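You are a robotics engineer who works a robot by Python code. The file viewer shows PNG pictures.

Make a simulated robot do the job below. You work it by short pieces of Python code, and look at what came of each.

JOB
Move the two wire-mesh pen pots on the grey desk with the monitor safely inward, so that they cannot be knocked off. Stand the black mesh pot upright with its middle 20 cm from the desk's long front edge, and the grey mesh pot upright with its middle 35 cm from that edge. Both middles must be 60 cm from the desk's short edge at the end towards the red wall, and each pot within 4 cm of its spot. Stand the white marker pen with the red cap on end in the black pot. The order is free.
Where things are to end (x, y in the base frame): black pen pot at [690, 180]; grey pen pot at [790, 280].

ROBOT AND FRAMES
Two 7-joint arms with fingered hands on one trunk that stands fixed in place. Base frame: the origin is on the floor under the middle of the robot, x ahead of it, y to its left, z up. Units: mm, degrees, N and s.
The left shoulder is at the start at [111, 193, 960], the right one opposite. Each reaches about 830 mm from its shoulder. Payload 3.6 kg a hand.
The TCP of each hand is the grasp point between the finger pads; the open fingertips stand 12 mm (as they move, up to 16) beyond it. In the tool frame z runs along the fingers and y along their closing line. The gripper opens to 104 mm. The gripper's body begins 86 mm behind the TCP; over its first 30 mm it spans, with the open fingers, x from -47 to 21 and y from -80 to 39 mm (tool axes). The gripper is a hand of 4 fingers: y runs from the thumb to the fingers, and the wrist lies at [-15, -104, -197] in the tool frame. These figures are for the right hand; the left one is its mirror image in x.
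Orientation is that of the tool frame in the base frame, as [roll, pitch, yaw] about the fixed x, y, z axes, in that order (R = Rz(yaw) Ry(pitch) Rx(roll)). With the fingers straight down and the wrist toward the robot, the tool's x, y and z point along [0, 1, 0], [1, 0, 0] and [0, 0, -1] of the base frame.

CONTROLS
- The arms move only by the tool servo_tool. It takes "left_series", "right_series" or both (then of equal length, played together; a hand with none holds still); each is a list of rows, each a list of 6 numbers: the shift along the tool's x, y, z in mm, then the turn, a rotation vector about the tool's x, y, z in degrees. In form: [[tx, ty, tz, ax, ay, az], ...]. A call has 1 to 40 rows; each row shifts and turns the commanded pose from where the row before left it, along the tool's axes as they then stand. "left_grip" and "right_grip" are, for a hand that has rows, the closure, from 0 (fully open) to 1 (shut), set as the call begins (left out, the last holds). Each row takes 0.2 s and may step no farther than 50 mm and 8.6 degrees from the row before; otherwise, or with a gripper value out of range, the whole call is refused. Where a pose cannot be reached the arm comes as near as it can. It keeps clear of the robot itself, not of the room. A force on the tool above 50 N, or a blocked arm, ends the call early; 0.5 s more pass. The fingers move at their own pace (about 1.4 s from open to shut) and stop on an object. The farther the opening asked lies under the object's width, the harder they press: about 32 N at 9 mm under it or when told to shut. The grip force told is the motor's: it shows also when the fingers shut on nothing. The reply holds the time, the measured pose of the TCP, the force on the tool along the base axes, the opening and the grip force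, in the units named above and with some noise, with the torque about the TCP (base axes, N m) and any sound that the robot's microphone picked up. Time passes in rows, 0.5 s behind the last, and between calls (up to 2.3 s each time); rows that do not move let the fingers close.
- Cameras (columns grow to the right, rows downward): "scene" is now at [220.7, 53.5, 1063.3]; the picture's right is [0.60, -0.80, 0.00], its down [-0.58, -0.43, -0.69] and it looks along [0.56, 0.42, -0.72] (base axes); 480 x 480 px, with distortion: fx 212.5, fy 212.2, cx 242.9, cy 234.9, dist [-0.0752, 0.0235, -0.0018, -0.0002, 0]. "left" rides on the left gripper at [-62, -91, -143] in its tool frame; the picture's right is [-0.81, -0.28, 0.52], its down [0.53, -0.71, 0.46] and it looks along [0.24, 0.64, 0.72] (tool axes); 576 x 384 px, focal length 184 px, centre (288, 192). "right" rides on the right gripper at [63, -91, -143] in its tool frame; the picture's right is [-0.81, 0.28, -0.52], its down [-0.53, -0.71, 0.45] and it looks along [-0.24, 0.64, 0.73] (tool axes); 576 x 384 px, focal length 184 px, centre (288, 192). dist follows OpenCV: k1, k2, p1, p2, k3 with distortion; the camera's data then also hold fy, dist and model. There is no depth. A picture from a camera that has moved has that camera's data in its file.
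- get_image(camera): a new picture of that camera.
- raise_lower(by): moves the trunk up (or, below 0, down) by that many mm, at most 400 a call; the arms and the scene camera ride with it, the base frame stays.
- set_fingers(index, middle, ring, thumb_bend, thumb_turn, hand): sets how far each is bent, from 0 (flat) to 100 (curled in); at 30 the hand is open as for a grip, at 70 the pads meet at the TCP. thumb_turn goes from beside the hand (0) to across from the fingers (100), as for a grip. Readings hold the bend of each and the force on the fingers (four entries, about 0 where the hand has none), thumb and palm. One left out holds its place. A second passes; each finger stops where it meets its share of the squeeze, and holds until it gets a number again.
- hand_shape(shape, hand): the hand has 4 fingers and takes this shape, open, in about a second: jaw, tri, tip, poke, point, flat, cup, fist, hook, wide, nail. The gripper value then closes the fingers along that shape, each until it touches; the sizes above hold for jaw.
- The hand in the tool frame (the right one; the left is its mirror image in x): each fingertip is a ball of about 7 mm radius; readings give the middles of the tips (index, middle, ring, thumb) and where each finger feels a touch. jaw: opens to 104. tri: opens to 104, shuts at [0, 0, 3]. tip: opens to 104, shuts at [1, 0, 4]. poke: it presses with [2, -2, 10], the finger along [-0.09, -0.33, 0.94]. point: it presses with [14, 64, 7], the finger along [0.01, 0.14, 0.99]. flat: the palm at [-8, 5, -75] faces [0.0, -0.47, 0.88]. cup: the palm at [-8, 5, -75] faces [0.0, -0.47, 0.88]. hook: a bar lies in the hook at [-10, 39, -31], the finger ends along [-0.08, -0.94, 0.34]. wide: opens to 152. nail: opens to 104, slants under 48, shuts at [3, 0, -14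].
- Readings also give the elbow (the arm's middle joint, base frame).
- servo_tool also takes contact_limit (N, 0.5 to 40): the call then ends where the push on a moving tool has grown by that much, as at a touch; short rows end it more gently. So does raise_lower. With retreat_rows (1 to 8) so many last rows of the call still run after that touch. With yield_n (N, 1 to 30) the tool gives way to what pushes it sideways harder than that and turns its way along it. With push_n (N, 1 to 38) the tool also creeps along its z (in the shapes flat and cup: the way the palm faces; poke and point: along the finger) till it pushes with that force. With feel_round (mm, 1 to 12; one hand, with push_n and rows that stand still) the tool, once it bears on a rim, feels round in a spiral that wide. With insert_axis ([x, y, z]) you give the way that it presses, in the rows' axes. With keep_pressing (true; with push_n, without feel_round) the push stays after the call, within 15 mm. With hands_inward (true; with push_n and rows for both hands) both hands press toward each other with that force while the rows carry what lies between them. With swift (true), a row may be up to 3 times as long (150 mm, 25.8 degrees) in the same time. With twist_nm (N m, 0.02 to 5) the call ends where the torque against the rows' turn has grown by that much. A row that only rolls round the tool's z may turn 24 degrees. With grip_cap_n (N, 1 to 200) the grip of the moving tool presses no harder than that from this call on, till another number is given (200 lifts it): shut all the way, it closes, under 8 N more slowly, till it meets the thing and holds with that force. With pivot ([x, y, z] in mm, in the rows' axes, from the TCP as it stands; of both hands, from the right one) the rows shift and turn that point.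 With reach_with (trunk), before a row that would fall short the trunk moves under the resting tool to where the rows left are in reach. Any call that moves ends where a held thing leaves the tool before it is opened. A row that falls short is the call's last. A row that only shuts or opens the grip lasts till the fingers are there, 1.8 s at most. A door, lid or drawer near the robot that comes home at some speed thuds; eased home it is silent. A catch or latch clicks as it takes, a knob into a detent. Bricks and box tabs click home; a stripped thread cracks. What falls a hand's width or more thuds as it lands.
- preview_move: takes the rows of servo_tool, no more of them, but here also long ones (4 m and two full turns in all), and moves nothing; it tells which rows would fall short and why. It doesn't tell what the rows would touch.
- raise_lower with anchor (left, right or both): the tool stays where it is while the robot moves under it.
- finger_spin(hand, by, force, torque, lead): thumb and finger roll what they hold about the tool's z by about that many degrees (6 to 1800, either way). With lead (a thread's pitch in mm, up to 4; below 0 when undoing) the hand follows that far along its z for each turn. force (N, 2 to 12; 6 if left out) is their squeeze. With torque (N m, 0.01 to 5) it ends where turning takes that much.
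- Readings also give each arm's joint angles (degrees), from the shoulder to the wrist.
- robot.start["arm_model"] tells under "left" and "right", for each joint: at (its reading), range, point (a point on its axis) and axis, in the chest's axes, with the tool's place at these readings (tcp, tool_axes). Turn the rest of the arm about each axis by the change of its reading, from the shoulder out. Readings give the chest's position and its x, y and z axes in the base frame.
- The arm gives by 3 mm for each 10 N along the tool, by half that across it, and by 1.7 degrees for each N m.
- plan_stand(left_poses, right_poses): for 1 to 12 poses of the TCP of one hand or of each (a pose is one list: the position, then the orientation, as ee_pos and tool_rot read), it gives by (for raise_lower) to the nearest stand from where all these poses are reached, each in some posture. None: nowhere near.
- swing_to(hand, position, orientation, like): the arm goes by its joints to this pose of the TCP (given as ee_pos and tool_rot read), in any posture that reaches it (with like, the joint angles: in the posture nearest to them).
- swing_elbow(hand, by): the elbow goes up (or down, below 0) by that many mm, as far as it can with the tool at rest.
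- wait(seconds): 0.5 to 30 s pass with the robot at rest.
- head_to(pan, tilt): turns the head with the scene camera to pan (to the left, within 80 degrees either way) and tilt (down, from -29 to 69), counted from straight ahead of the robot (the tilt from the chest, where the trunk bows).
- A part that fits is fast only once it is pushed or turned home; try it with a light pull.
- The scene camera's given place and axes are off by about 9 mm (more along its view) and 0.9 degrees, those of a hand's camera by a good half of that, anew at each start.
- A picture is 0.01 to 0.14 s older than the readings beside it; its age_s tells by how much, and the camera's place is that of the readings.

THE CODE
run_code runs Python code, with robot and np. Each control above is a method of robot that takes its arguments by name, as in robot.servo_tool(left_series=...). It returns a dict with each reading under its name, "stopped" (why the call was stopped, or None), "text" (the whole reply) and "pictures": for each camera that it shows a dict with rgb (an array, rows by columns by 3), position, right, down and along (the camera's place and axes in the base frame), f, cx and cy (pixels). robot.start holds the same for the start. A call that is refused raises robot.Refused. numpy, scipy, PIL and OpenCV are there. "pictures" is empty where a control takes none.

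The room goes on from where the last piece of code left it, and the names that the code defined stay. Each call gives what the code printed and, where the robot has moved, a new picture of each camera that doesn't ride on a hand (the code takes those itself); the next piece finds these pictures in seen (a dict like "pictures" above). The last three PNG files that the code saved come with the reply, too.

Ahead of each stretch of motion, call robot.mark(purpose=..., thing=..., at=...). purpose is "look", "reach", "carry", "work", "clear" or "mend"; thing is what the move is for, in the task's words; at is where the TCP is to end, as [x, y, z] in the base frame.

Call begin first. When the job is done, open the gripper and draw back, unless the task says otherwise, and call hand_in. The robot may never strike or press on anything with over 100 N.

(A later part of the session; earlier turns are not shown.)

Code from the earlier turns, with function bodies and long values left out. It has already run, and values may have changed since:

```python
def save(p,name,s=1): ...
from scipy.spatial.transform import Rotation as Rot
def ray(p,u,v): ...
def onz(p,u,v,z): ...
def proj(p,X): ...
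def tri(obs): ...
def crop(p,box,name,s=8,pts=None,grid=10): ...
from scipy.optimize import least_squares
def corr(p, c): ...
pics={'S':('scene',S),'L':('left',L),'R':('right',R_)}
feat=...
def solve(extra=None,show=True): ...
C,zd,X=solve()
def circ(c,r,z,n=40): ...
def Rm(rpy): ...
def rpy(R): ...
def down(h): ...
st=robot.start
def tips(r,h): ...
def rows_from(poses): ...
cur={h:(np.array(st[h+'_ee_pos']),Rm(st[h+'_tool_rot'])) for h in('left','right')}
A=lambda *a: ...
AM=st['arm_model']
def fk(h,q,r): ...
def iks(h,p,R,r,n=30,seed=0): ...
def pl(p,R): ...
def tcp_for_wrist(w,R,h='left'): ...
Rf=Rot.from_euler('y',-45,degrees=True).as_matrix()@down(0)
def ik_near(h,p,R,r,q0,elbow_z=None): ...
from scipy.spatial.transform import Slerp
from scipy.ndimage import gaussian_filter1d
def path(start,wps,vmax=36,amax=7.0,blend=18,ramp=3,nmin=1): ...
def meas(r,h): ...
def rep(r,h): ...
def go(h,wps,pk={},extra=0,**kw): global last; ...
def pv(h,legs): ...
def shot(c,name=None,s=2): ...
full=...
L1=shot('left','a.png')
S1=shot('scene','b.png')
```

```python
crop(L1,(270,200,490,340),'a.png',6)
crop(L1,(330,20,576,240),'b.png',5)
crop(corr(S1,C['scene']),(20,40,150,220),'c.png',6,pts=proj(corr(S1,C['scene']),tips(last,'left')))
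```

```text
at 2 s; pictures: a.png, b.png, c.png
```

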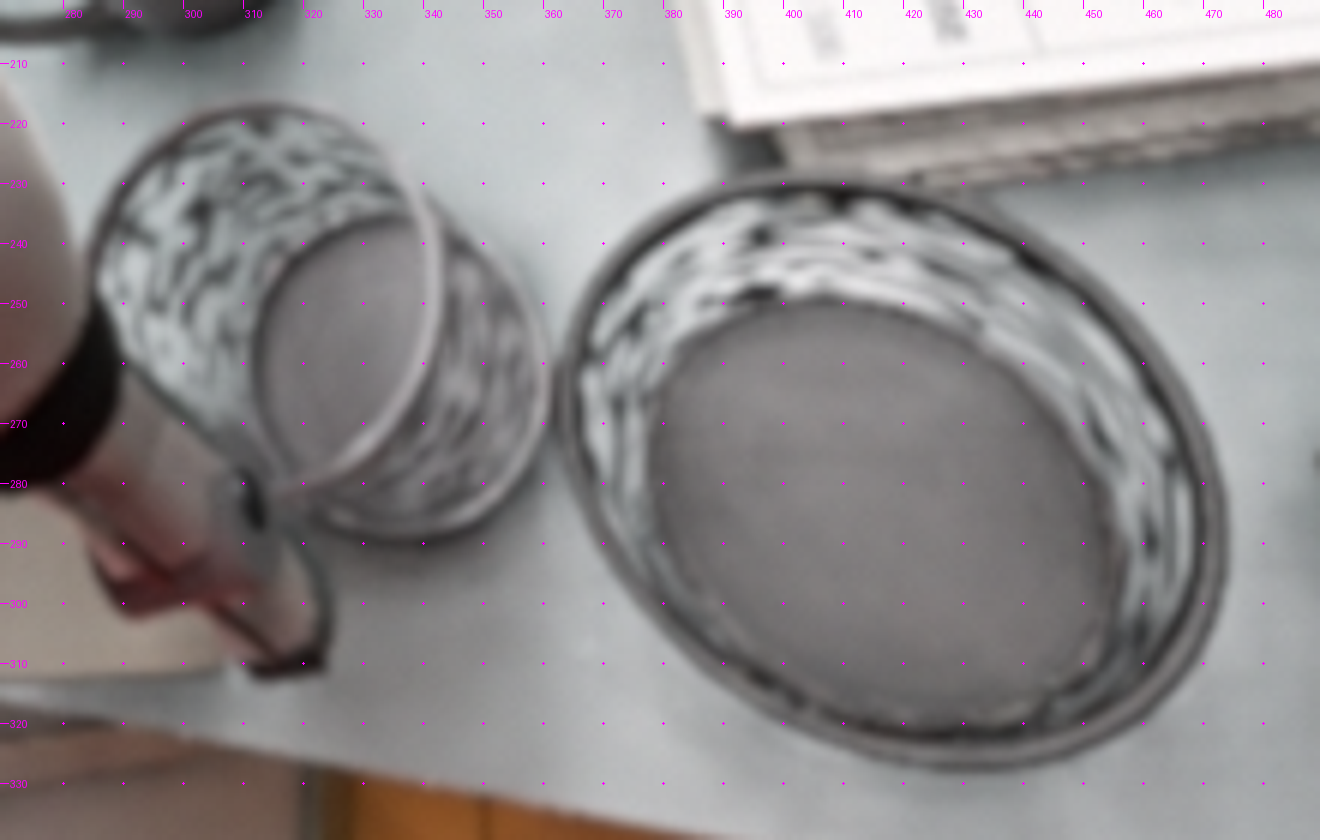

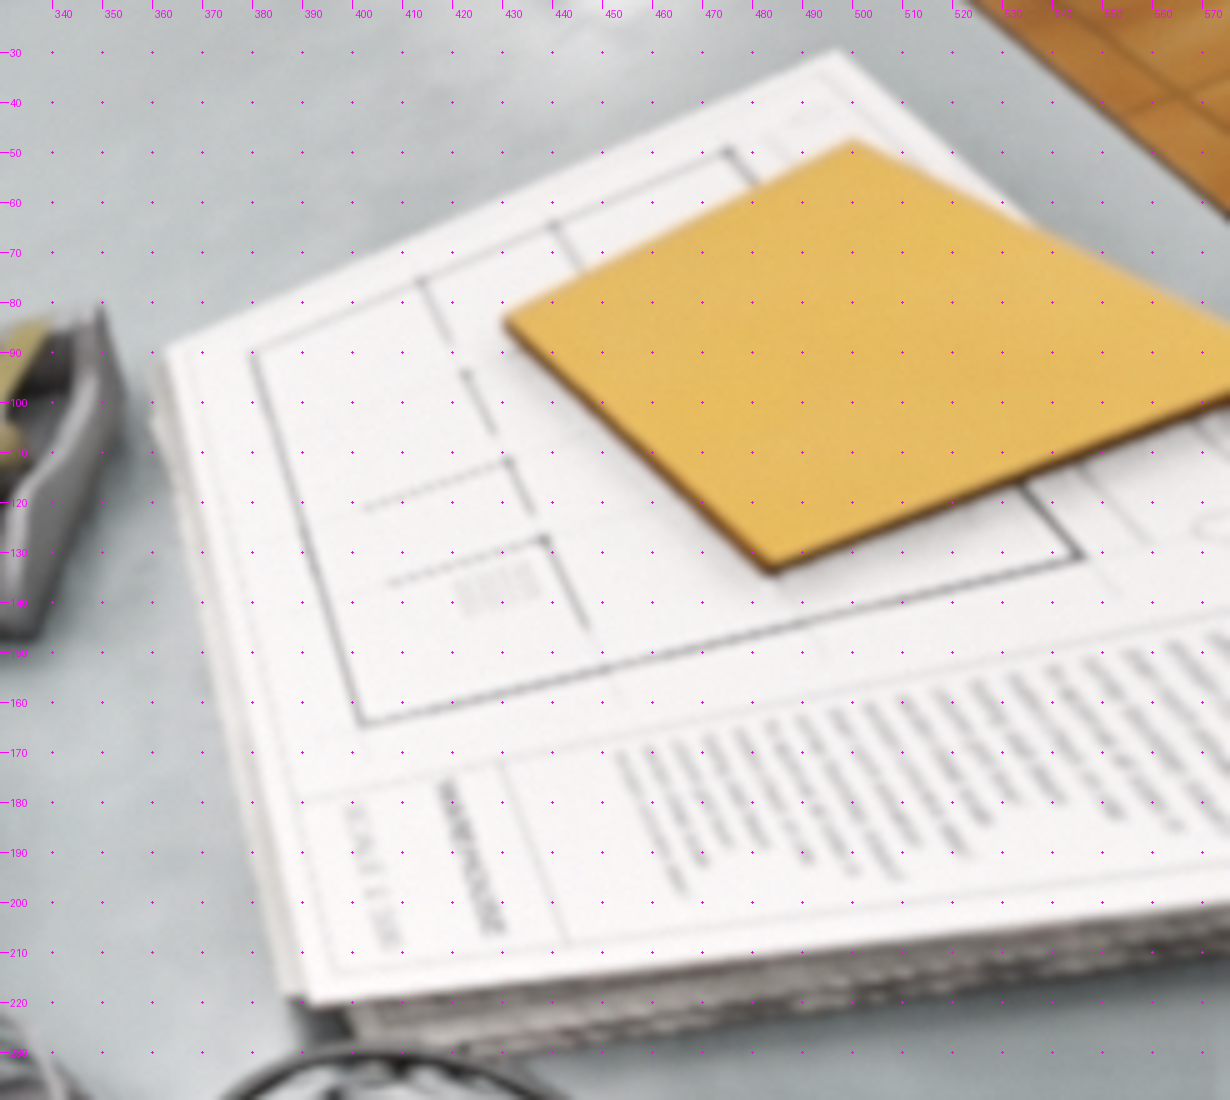

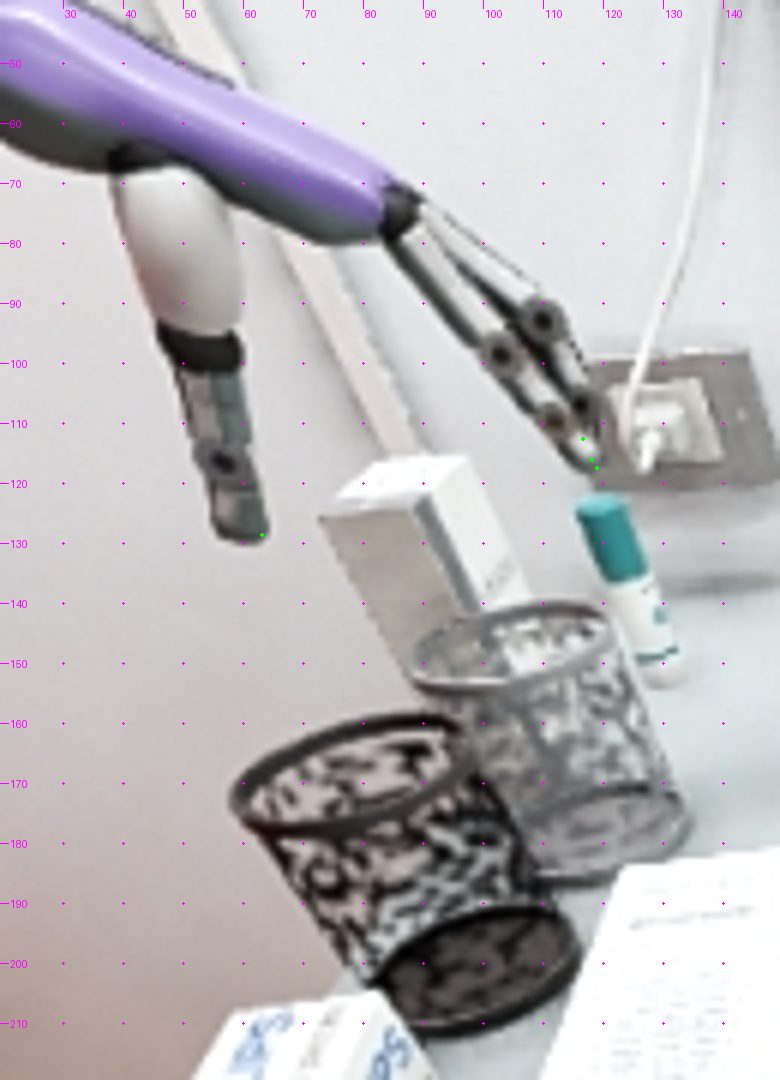

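```python
crop(L1,(235,0,365,160),'a.png',7)
crop(L1,(190,230,330,330),'b.png',7)
```

```text
at 2 s; pictures: a.png, b.png
```

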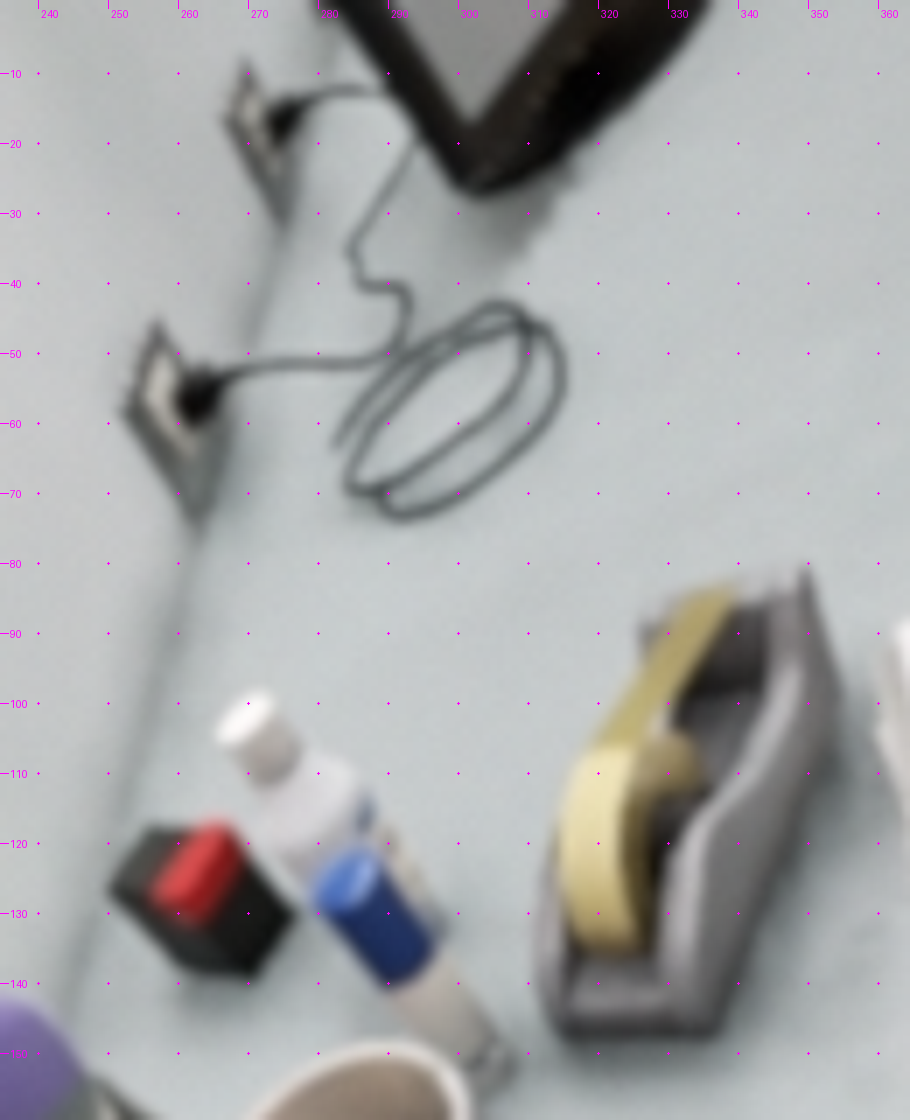

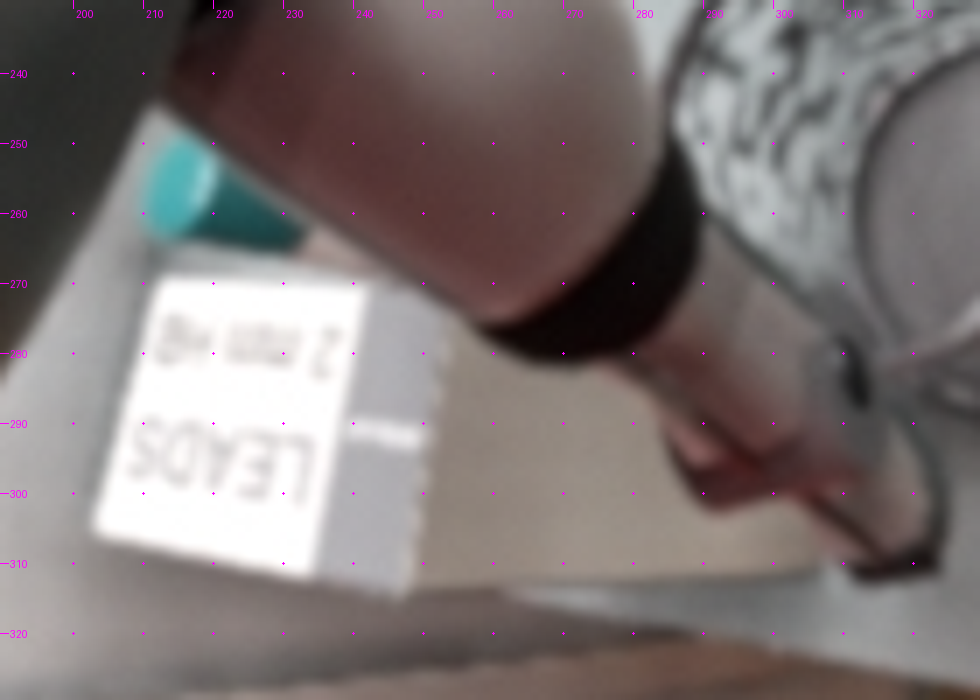

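```python
pics['L1']=('left',L1)
for n,uv in dict(pad1=(430.5,83),pad2=(500,47),pad3=(484,132.5),plan1=(380,90),plan2=(475,49.7),plan3=(546,130.8),plan4=(402,164.5),glue=(269.5,102),blue=(283.7,125.3),teal=(214.7,256),scr1=(302,18),cab1=(282.3,63.7),cab3=(289,70),sock1=(257,45),sock2=(251.7,58.3)).items(): feat[n]['L1']=uv
# rim centre lines (pixels)
rims={'b':{'L1':[(364,264),(369,249),(380,236.5),(403,229.5),(430,235.5),(452,250),(467,271),(472,291),(466,311),(450,322),(431,325.5),(403,320),(381,303),(368,283)],
           'L':[(272.5,328),(275,315),(281,307.5),(292,304.5),(305,311),(310.5,330),(308,348),(300,357),(291,358.7),(281,354),(275,343)],
           'S':[(59.2,172),(63,167),(76,161),(88,159.3),(95,160.5),(97.5,165),(90,172),(78,176.5),(66,177.7),(61,176)]},
      'g':{'L1':[(285,244),(290,230),(300,220.5),(313,217),(326,220.5),(336,229),(341.7,246),(339,263),(330,275),(319,281)],
           'L':[(244.3,292),(247,282),(253,276),(271.7,290),(269.5,303),(264,309),(257,310.5),(249,306),(245.5,299)],
           'S':[(87.7,151),(92,145.5),(101,142),(112,140.6),(119,142),(120.7,145),(116,149.5),(106,153.3),(96,154.5),(90,153.5)]}}
def fitrim(Q,k,z0=853):
    def res(x):
        r=[]
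        for c,l in rims[k].items():
            pr=proj(Q[c],circ(x[:2],x[3],x[2],1440))
            for uv in l:
                i=np.argmin(np.linalg.norm(pr-uv,axis=1));t=pr[(i+1)%1440]-pr[i-1];t/=np.linalg.norm(t);d=np.array(uv)-pr[i];r.append(d[0]*t[1]-d[1]*t[0])
        return np.array(r)
    c0=(331,573) if k=='b' else (418,628)
    s=least_squares(res,[*c0,z0,38.],diff_step=1e-4);return s.x,np.sqrt(np.mean(s.fun**2))
C,zd,X=solve()
Q={k:corr(p,C[c]) for k,(c,p) in pics.items()}
for k in 'bg': print(k,fitrim(Q,k))
print('bbot',onz(Q['L1'],413,284,zd+3),'g bot',[onz(Q['L1'],*uv,zd+2) for uv in[(312,260),(360,262),(337,289),(335,235)]])
print('box',tri([(Q['S'],73,125.5),(Q['L'],215.5,315),(Q['L1'],247,315)]),tri([(Q['S'],97,115.5),(Q['L'],207,281),(Q['L1'],212,269)]),onz(Q['L1'],254,270.5,895))
print('mug rim',[onz(Q['L1'],*uv,858) for uv in[(288,149),(302,160),(268,164),(290,182)]],'handle',onz(Q['L1'],275,205,820))
```

```text
cost 16.166192912450718 zd 750.9602616162969 sd 3.8240746091697098
scene [0.48, 6.7, 3.15, -0.28, -0.53, 0.77]
left [-1.25, 0.37, 6.43, -0.36, -0.01, 0.08]
right [1.35, -0.96, -3.63, 0.01, -0.07, -0.06]
plug [625.2  55.8 758.7] [0.5, 0.4, 0.1]
capstart [658.5 -24.5 760.6] [0.2, 0.7, 0.4]
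capend [676.5 -66.  760.2] [0.5, 0.7, 0.4]
pad1 [486.9 314.9 793.6] [0.7, 0.1, 0.4, 0.3]
pad2 [438.3 241.  794. ] [0.3, 0.1, 0.1, 0.5]
pad3 [378.8 385.6 793.5] [0.5, 0.4, 0.2]
pad4 [330.5 310.3 793.4] [0.4, 0.3]
brim [331.8 582.9 842.6] [0.0, 0.1]
bbot [332.2 582.8 753.6] [0.4, 0.1]
grim [419.9 640.  842. ] [0.6, 0.5]
plan1 [566.8 336.4 787.3] [0.1, 0.2, 0.2, 0.3]
plan2 [470.7 234.  787.1] [0.1, 0.2, 0.1]
plan3 [335.8 361.7 787. ] [0.3, 0.3, 0.1]
plan4 [432.  462.9 787.4] [0.2, 0.3, 0.2]
glue [733.4 482.3 860.9] [0.5, 1.3, 0.2, 0.0]
blue [649.4 511.  844. ] [0.3, 0.3, 0.1]
teal [540.1 769.8 843.1] [0.1, 0.2, 0.1]
scr1 [1109.6   75.4  815.5] [0.2, 0.1, 0.4, 0.4]
scr2 [1174.9   88.6 1045.5] [0.2, 0.3]
cab1 [1112.5  233.5  753.8] [0.0, 0.1, 0.1, 0.1]
cab2 [1074.   129.1  754.7] [0.3, 0.2, 0.1]
cab3 [1019.   266.2  754.1] [0.6, 0.2, 0.6, 0.5]
sock1 [1249.3  230.7  833.1] [0.2, 0.2, 0.3, 0.2]
sock2 [1169.7  309.6  835.3] [0.4, 0.1, 0.3, 0.1]
b (array([333.9, 584.5, 842.6,  39.4]), np.float64(0.5805124990939179))
g (array([422.2, 638. , 843.5,  39. ]), np.float64(0.5928883266190864))
bbot [332.4 586.5 754. ] g bot [array([450.5, 665.4, 753. ]), array([393.8, 611.9, 753. ]), array([392. , 664.4, 753. ]), array([450.2, 607.6, 753. ])]
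box (array([402.8, 723.3, 885.6]), [0.7, 1.1, 1.1]) (array([478.7, 744.6, 887.6]), [2.0, 1.2, 0.9]) [425.1 690.3 895. ]
mug rim [array([567.7, 552.3, 858. ]), array([523.2, 555.3, 858. ]), array([581.5, 594.1, 858. ]), array([510.4, 593.4, 858. ])] handle [537.7 639.4 820. ]
at 2 s; pictures: none, as the robot has not moved
```

```python
p,R=meas(last,'left');Sq=corr(S1,C['scene'])
def in_tool(cam,uv,x,p,R):
    o,d=ray(cam,*uv);o=R.T@(o-p);d=R.T@d;return o+d*(x-o[0])/d[0]
for uv in[(59.5,85),(60,98),(60.5,110),(62.5,120),(64,127),(60,130),(55,127),(52.5,115)]: print('thumb',in_tool(Sq,uv,0,p,R))
for uv in[(84,81),(98,98),(108,110),(115,117),(119,119),(120,116)]: print('index',in_tool(Sq,uv,-5,p,R))
for uv in[(116,107),(110,93),(118,113)]: print('ring',in_tool(Sq,uv,28,p,R))
F=np.array([onz(Q[k],*uv,zd) for k,uv in [('S',(340,253.3)),('S',(439,238.6)),('S',(145,278.5)),('S',(289,260.5)),('L',(499,52)),('L',(493,124)),('L',(472,380)),('R',(243,238.7)),('R',(292,223.3))]])
E=np.array([onz(Q[k],*uv,zd) for k,uv in [('L',(250,315)),('L',(271,333)),('L',(301,359)),('L',(329,383)),('S',(40,259)),('S',(47,249)),('L1',(320,326.5)),('L1',(390,338.5))]])
u=np.linalg.svd(F[:,:2]-F[:,:2].mean(0))[2][0];u*=np.sign(u[0]);nrm=A(-u[1],u[0])
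print(np.degrees(np.arctan2(nrm[1],nrm[0])),F[:,:2]@nrm,E[:,:2]@u)
f0,e0=(F[:,:2]@nrm).mean(),(E[:,:2]@u).mean()
GB=(f0+200)*nrm+(e0+600)*u;GG=(f0+350)*nrm+(e0+600)*u;print(GB,GG)
```

```text
thumb [  0.  -24.1 -65.7]
thumb [  0.  -34.8 -45.1]
thumb [  0.  -45.1 -25.1]
thumb [  0.  -51.3  -7. ]
thumb [  0.  -55.7   6.3]
thumb [  0.  -65.6  10.3]
thumb [  0.  -71.    2.9]
thumb [  0.  -63.1 -18.9]
index [ -5.   20.4 -67.6]
index [ -5.   32.2 -35.4]
index [-5.  41.8 -9.9]
index [-5.  50.3  6.7]
index [-5.  57.  12.5]
index [-5.  61.6  6.8]
ring [28.  63.1 -5.7]
ring [ 28.   61.8 -35.3]
ring [28.  62.5  7.5]
45.11443591994596 [404.8 405.3 405.9 404.7 407.3 407.4 407.3 406.3 406.6] [-238.9 -238.9 -239.2 -239.1 -236.7 -235.4 -240.7 -239. ]
[683.9 174.4] [789.8 280.7]
at 2 s; pictures: none, as the robot has not moved
```

```python
robot.mark(purpose='reach',thing='grey mesh pen pot',at=[421,633,828])
r=go('left',[(A(421.5,633.3,875),down(-20)),(A(421.5,633.3,829),down(-20))],pk=dict(vmax=18,blend=8,ramp=2))
L2=shot('left')
if not r['stopped'] and max(r['left_finger forces'])<1.5:
    r=robot.servo_tool(left_series=[[0]*6],left_grip=1.0,grip_cap_n=10);last=r;rep(r,'left')
L3=shot('left');S3=shot('scene')
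crop(L2,(200,130,480,384),'a.png',4,grid=0);crop(L3,(200,130,480,384),'b.png',4,grid=0);crop(S3,(30,70,170,220),'c.png',6,grid=0)
```

```text
t 4.2 stopped None
  ee_pos [420.9, 634.5, 828.6]
  tool_rot [179.9, 0.1, 70.1]
  ft_force [-0.6, -0.1, 0.4]
  moment [0.03, -0.01, 0.0]
  width 103.8
  grasp_force 0.0
  bend [30.0, 30.0, 30.0, 30.0, 97.0]
  finger forces [0.0, 0.0, 0.0, 0.0, 0.0, 0.0]
  fingertips [[-5.4, 58.2, 2.8], [10.8, 58.8, 3.6], [28.1, 59.8, -0.1], [0.1, -58.6, 2.8]]
  joint angles [35.9, 78.7, 39.9, 63.7, 92.2, -92.5, -49.4]
  elbow [130.6, 503.3, 916.8]
  left joints allow a turn about the tool's z of [10.0, -200.0]
  chest [96.8, 0.4, 973.0] cmd [421.5 633.3 829. ] [180.   0.  70.]
t 6.0 stopped None
  ee_pos [420.9, 634.4, 828.9]
  tool_rot [179.9, 0.1, 70.1]
  ft_force [0.3, 0.1, 0.2]
  moment [0.02, 0.02, 0.01]
  width 73.6
  grasp_force 9.4
  bend [42.0, 41.0, 45.0, 42.0, 99.0]
  finger forces [5.2, 2.8, 1.1, 0.0, 9.1, 0.1]
  fingertips [[-5.4, 43.8, 4.3], [11.6, 45.3, 4.3], [28.0, 40.1, 0.0], [-0.3, -42.2, 3.3]]
  joint angles [35.9, 78.7, 39.9, 63.7, 92.2, -92.5, -49.3]
  elbow [130.6, 503.3, 916.8]
  left_mean force [-0.13, -0.14, 0.02]
  left_touch [[-4.9, 39.1, 3.6], [10.0, 39.6, 3.9], [24.3, 35.8, -0.2], [1.0, -38.8, 3.0]]
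  right_mean force [-0.04, 0.18, -0.14]
  left joints allow a turn about the tool's z of [10.0, -200.0]
  chest [96.8, 0.4, 973.0] cmd [421.5 633.3 829. ] [180.   0.  70.]
at 6 s; pictures: scene, a.png, b.png, c.png
```

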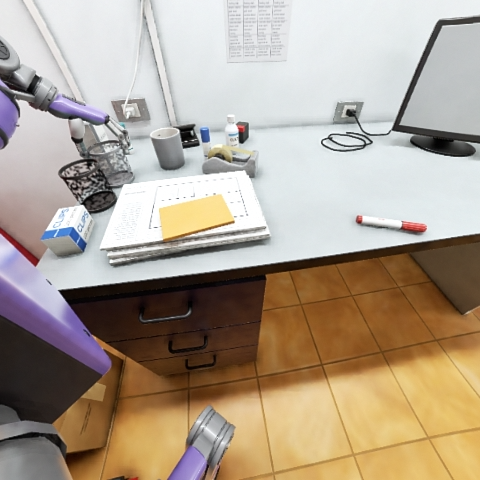

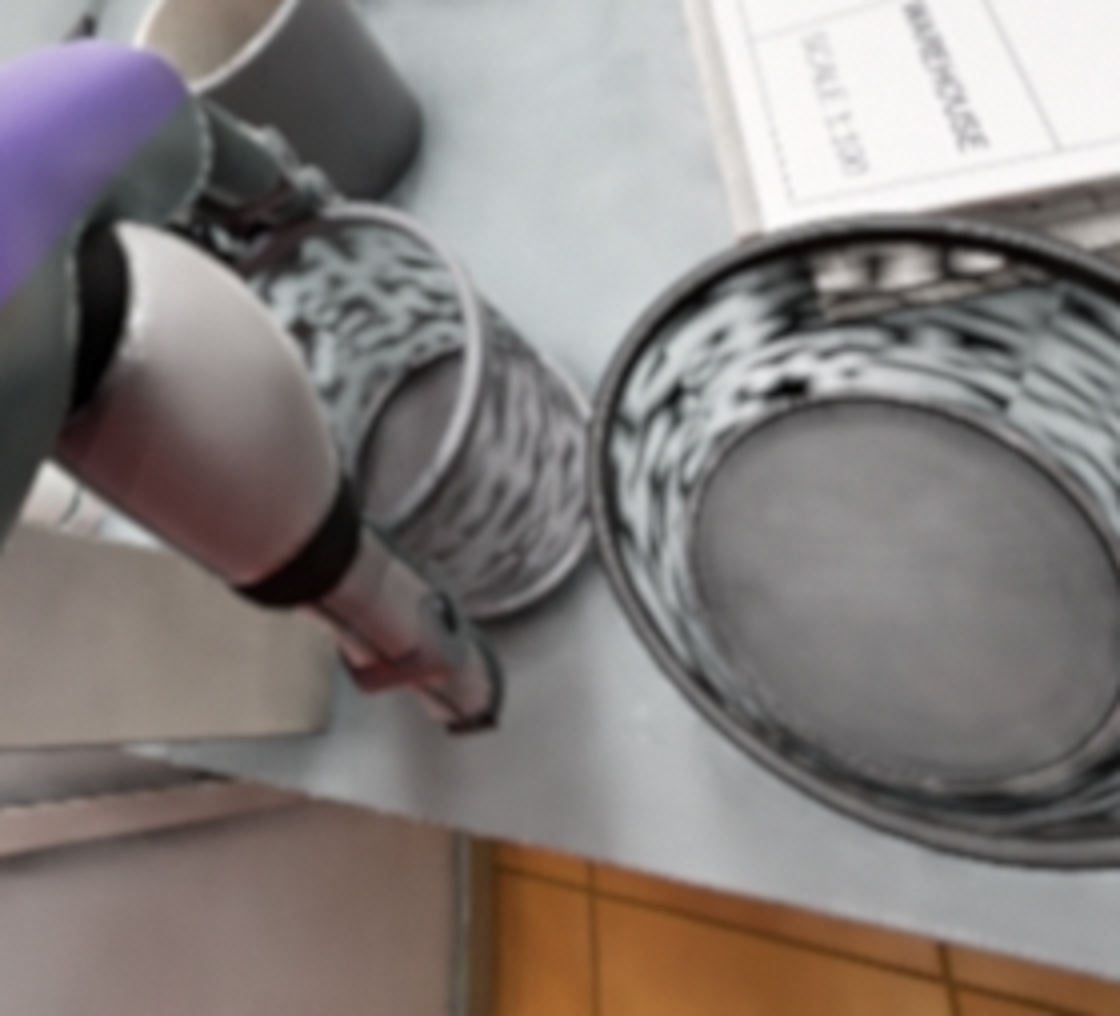

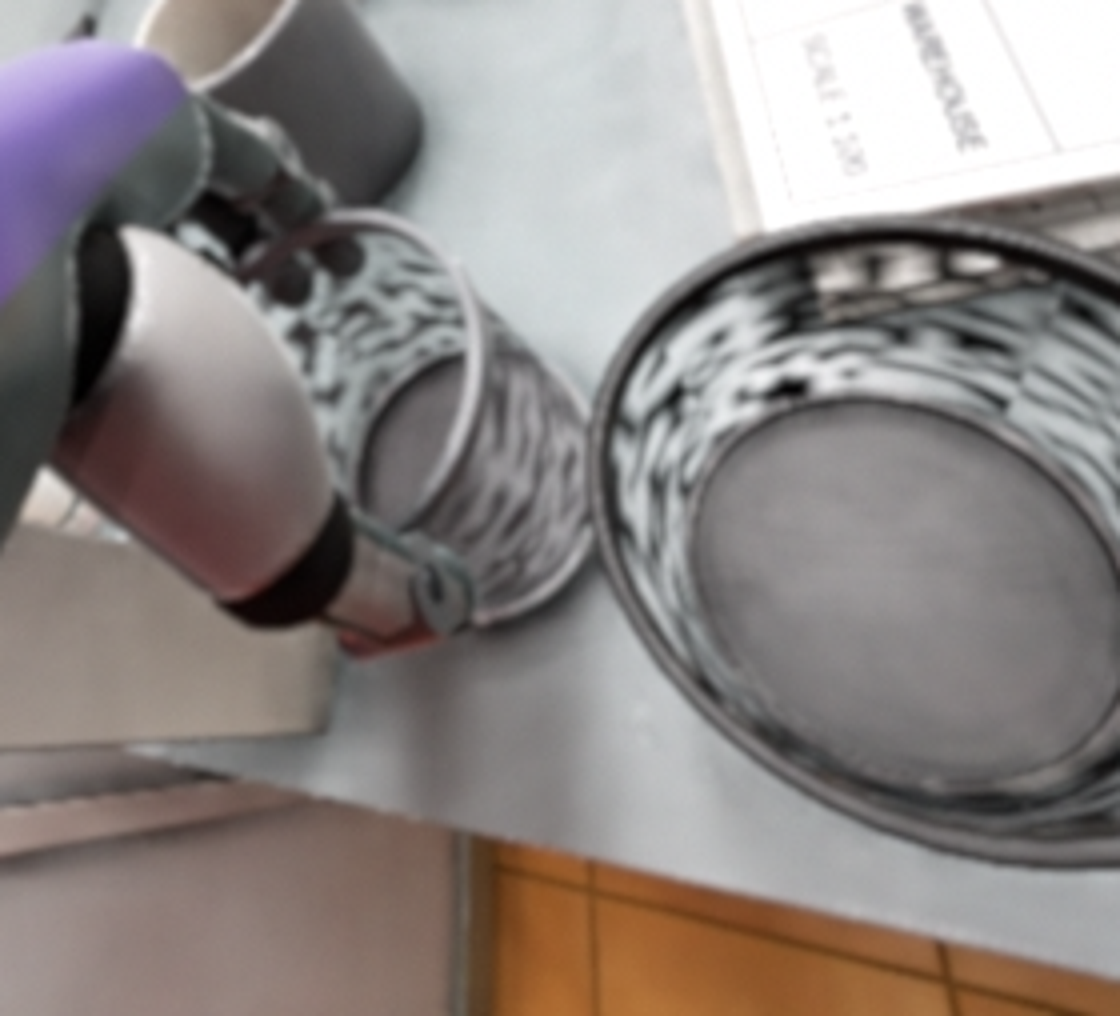

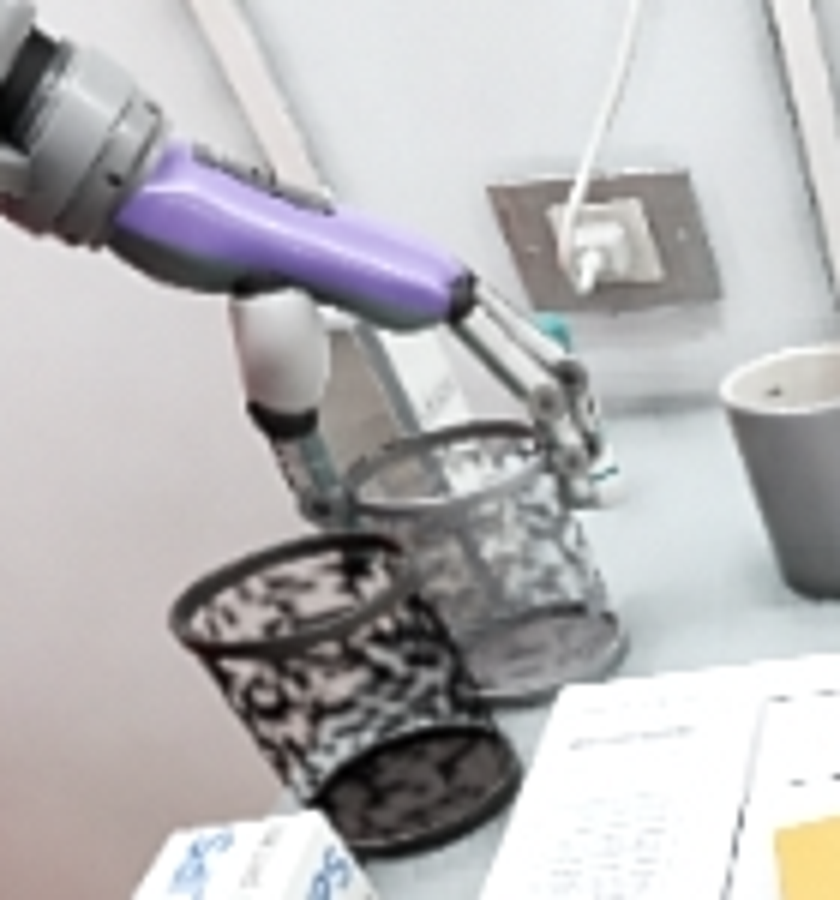

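```python
legs=[(A(421.5,633.3,900),down(-20)),(A(425,600,950),down(-19)),(A(485,400,945),down(-10)),(A(660,258,925),down(0)),(A(790.5,276.5,875),down(5)),(A(790.5,276.5,838),down(5))]
ps=path(cur['left'],legs,vmax=36,blend=14);print(len(ps))
t=robot.preview_move(left_series=rows_from(ps))['text'];print(t)
if t.startswith('every row'):
    robot.mark(purpose='carry',thing='grey mesh pen pot',at=[790,277,829])
    r=go('left',legs,pk=dict(vmax=36,blend=14))
    L4=shot('left','a.png');S4=shot('scene')
    Sq=corr(S4,C['scene']);crop(Sq,(220,60,380,200),'b.png',6,grid=0,pts=proj(Sq,circ(GG,40,zd)))
```

```text
25
every row is in reach
left fingertips at the last pose, as now bent (base frame): [[834.0, 274.0, 834.0], [833.0, 291.0, 834.0], [827.0, 308.0, 838.0], [747.0, 273.0, 835.0]]
t 12.2 stopped None
  ee_pos [792.6, 272.0, 855.2]
  tool_rot [177.3, 0.0, 94.6]
  ft_force [1.9, -0.7, 22.2]
  moment [0.11, -0.84, -0.04]
  width 63.5
  grasp_force 10.0
  bend [46.0, 40.0, 48.0, 47.0, 99.0]
  finger forces [13.6, 13.6, 0.0, 0.1, 7.2, 0.0]
  fingertips [[-6.1, 37.9, 3.7], [11.7, 45.2, 2.3], [27.8, 36.2, -0.1], [-1.7, -34.5, 3.8]]
  joint angles [123.5, 22.3, -41.5, 41.3, 40.8, -74.6, 11.6]
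  elbow [408.1, 295.9, 946.9]
  left_touch [[-5.8, 37.8, 9.0], [11.4, 44.9, 9.8], None, [-1.3, -29.7, 5.7]]
  left joints allow a turn about the tool's z of [20.0, -40.0]
  chest [94.4, -0.6, 973.7] cmd [790.5 276.5 838. ] [180.   0.  95.]
at 12 s; pictures: scene, a.png, b.png
```

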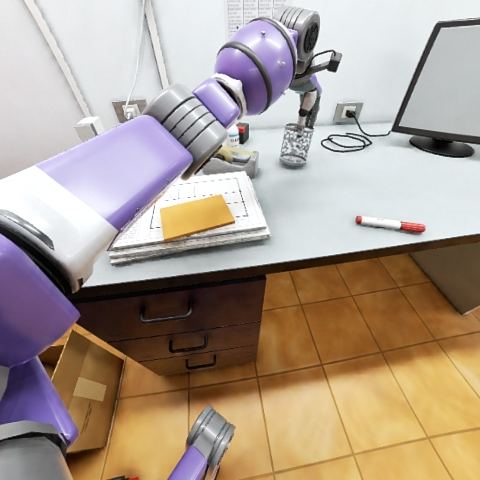

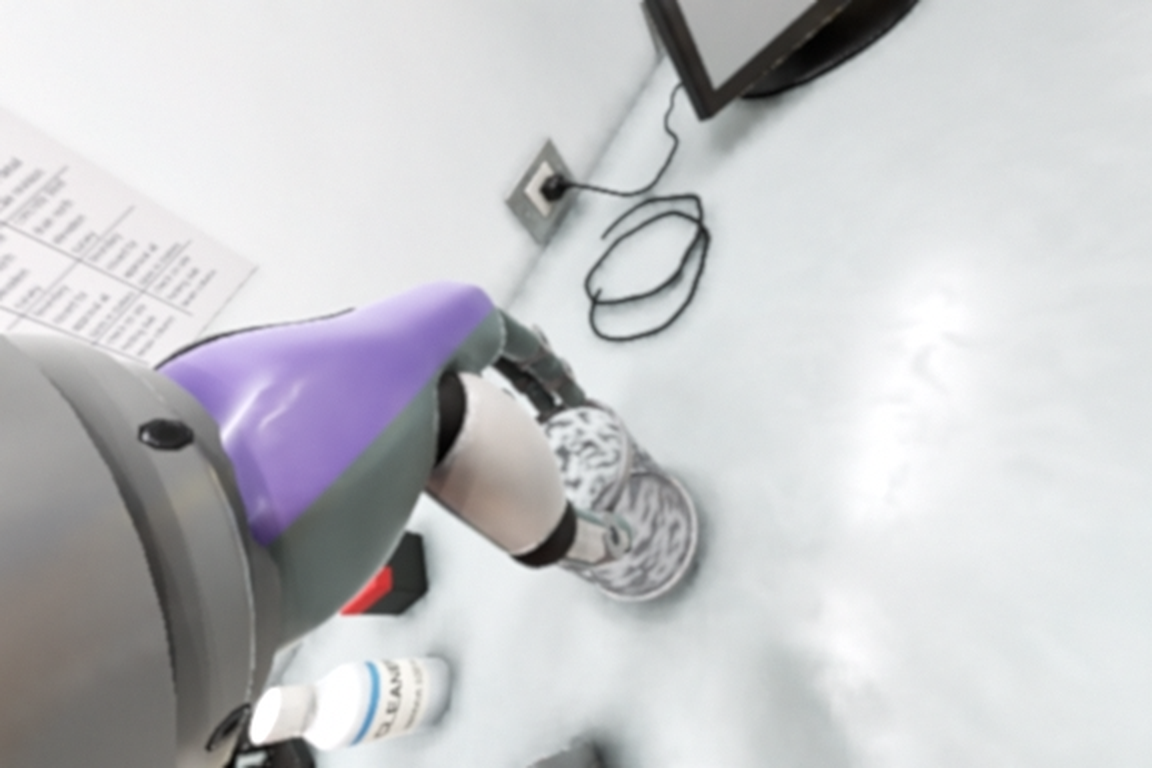

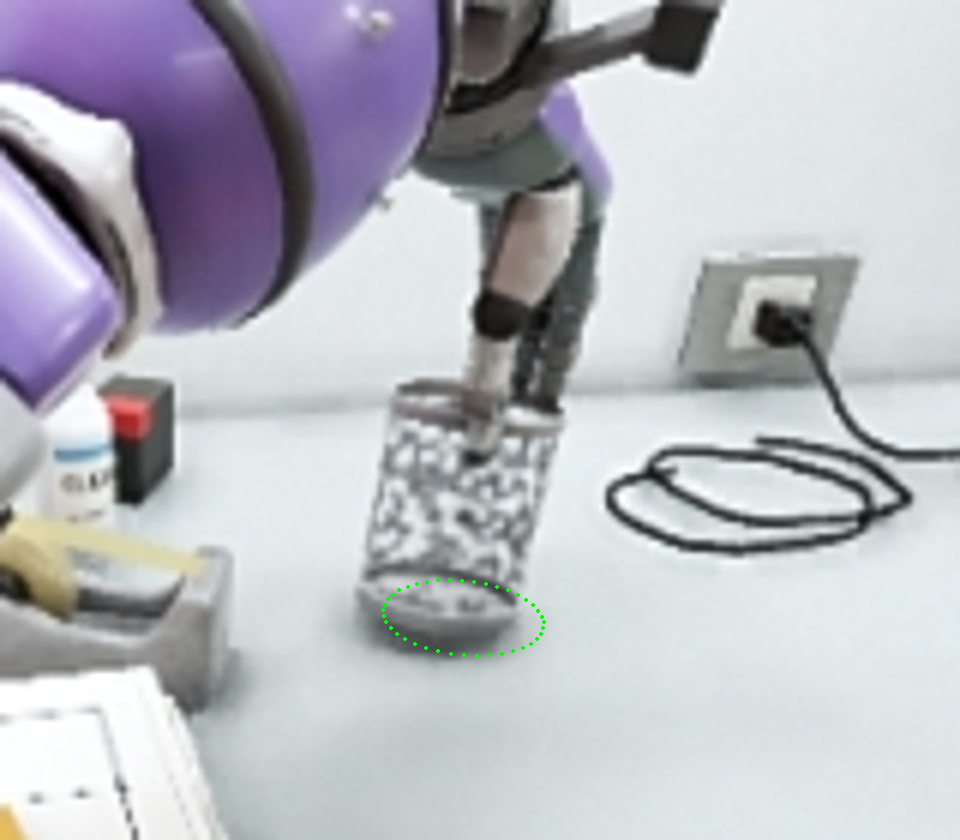

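```python
crop(L4,(240,150,370,320),'a.png',7)
crop(S4,(268,100,328,178),'b.png',14)
R4=shot('right');save(R4,'c.png',2)
```

```text
at 12 s; pictures: a.png, b.png, c.png
```

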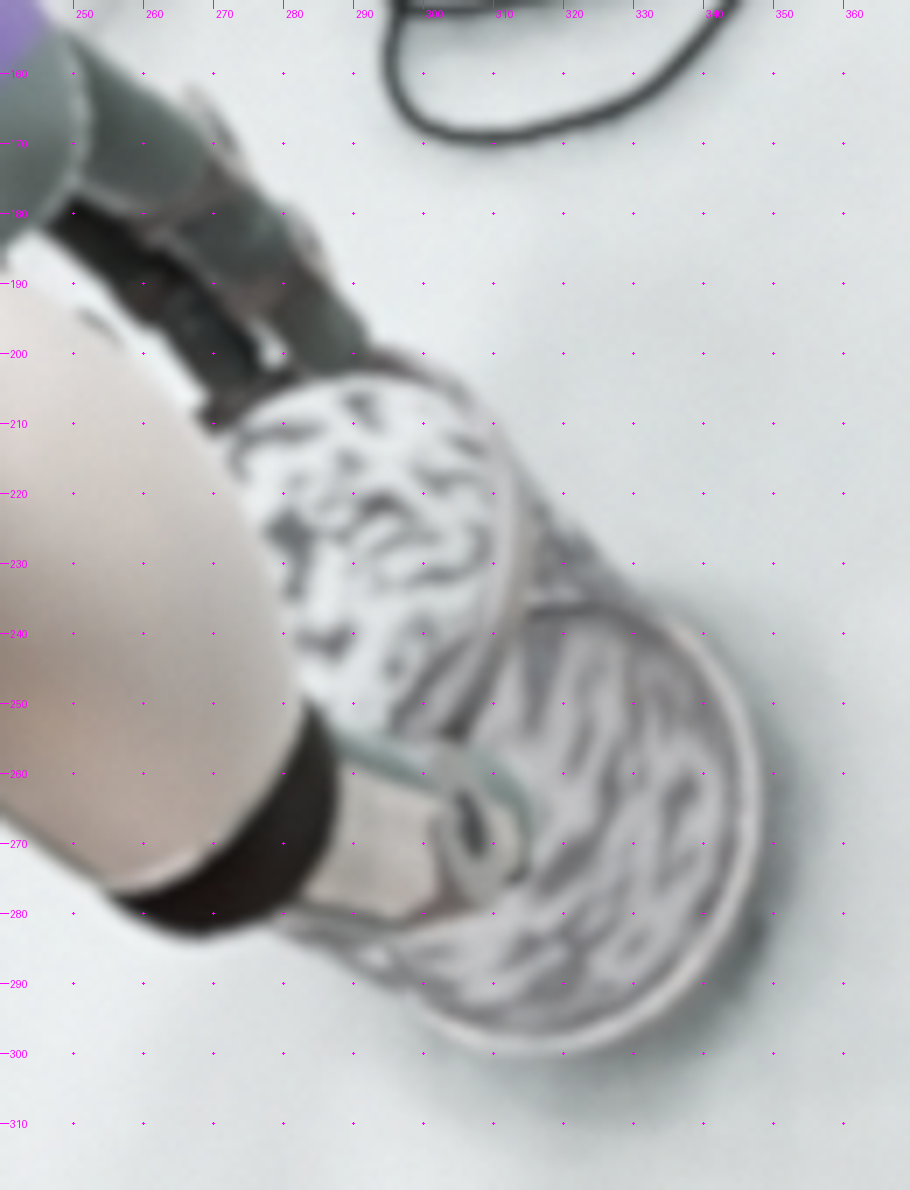

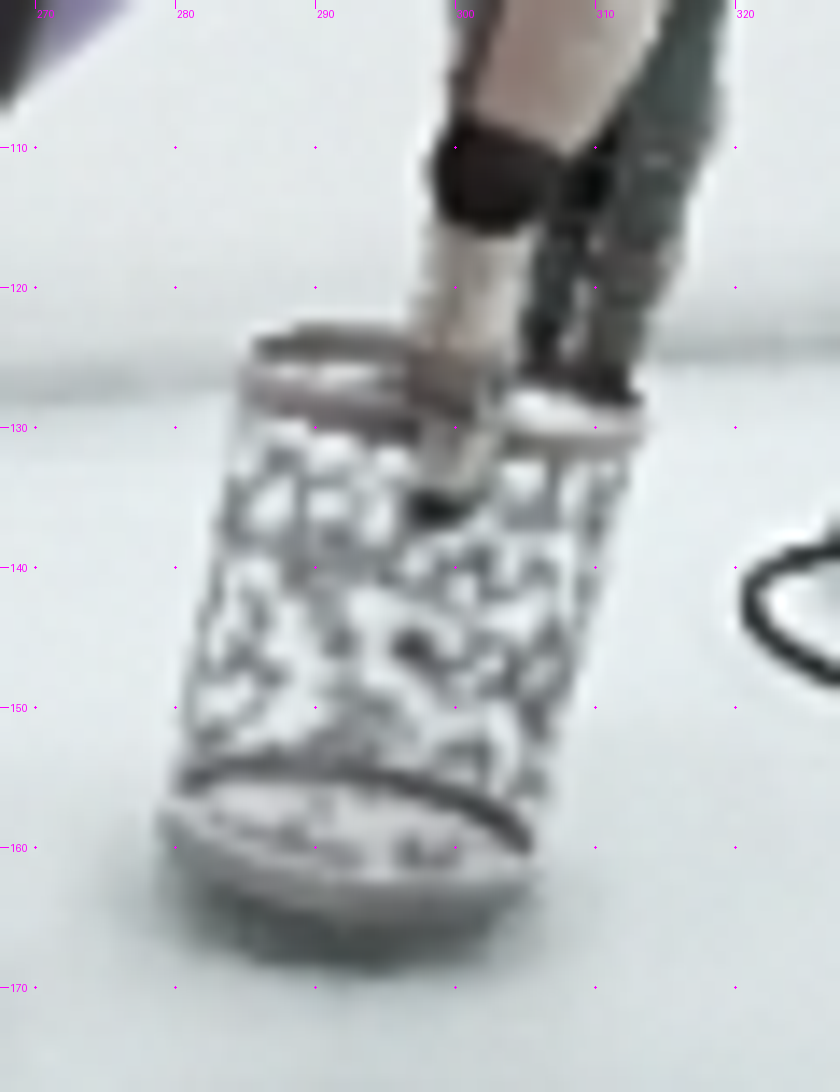

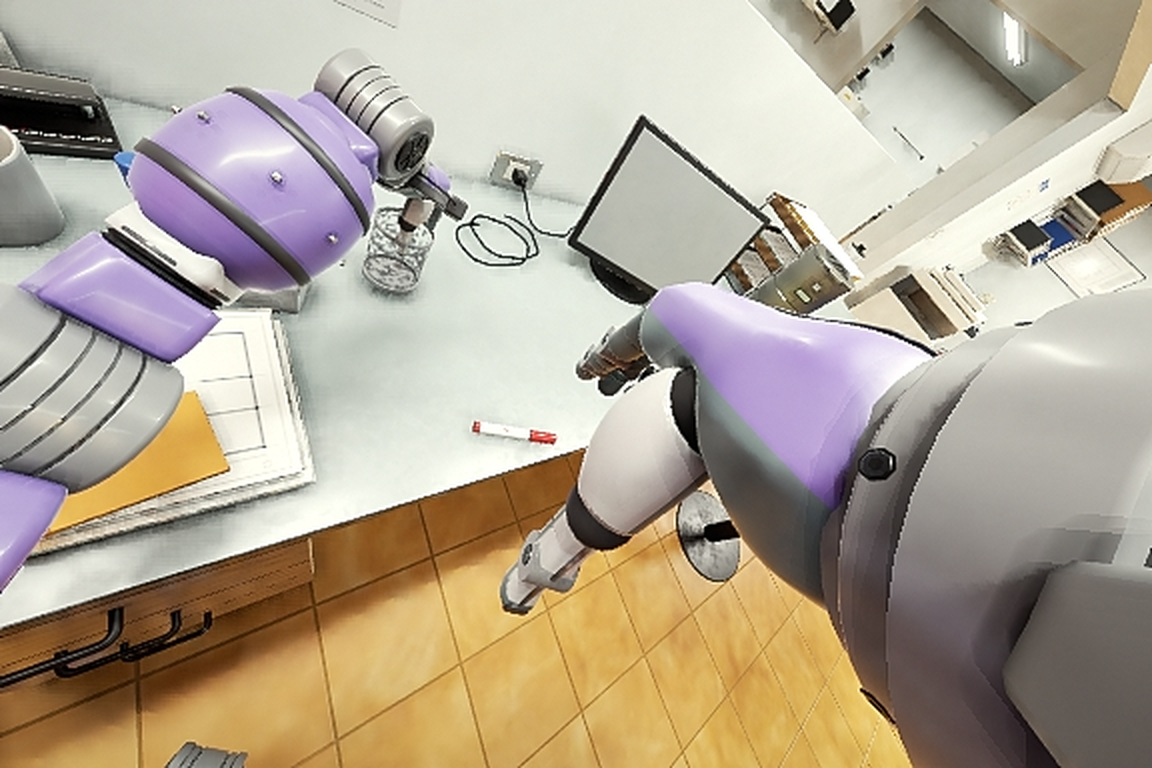

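```python
def potpts(c,tilt,h,r,n=720):
    Rr=Rot.from_rotvec(np.radians([tilt[0],tilt[1],0])).as_matrix()
    return circ((0,0),r,h,n)@Rr.T+c
def fitpot(obs,x0,H=90,fixr=(39,38.5)):
    def res(x):
        r=[]
        for cam,which,l in obs:
            pr=proj(cam,potpts(x[:3],x[3:5],H if which else 0,fixr[0] if which else fixr[1]));n=len(pr)
            for uv in l:
                i=np.argmin(np.linalg.norm(pr-uv,axis=1));t=pr[(i+1)%n]-pr[i-1];t/=np.linalg.norm(t);d=np.array(uv)-pr[i];r.append(d[0]*t[1]-d[1]*t[0])
        return np.array(r)
    s=least_squares(res,x0,x_scale=1,diff_step=1e-4);return s.x,np.sqrt(np.mean(s.fun**2))
Lq,Sq,Rq=corr(L4,C['left']),corr(S4,C['scene']),corr(R4,C['right'])
obs=[(Lq,1,[(270,209),(280,203.5),(293,201),(303,204.5),(310,213),(313,226),(311,240),(305,253)]),
     (Lq,0,[(298,253),(306,242),(322,236.5),(336,240),(345,252),(347,267),(343,281),(331,294),(316,299),(302,296)]),
     (Sq,1,[(285,126),(290,123.5),(310,127),(313,130),(307,131),(293,129.3)]),
     (Sq,0,[(279.3,158),(285,154.5),(294,155),(302,158),(305.5,161.5),(298,164),(288,163)])]
x,e=fitpot(obs,[780,283,762,1,12]);print(x,e)
b=potpts(x[:3],x[3:5],0,38.5);print('lowest',b[np.argmin(b[:,2])],'top centre',potpts(x[:3],x[3:5],90,0)[0])
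print('tips',tips(last,'left'))
pp=np.vstack([potpts(x[:3],x[3:5],0,38.5,40),potpts(x[:3],x[3:5],90,39,40)])
crop(Lq,(240,150,370,320),'a.png',6,pts=proj(Lq,pp),grid=0);crop(Sq,(268,100,328,178),'b.png',10,pts=proj(Sq,pp),grid=0);crop(Rq,(165,85,240,155),'c.png',10,pts=proj(Rq,pp),grid=0)
```

```text
[781.6 290.5 760.5   0.9   7. ] 0.6672355884827741
lowest [819.5 285.8 755.8] top centre [792.6 289.1 849.8]
tips [[831.  269.  853.3]
 [836.8 287.3 855. ]
 [826.4 302.6 857. ]
 [758.6 267.6 849.8]]
at 12 s; pictures: a.png, b.png, c.png
```

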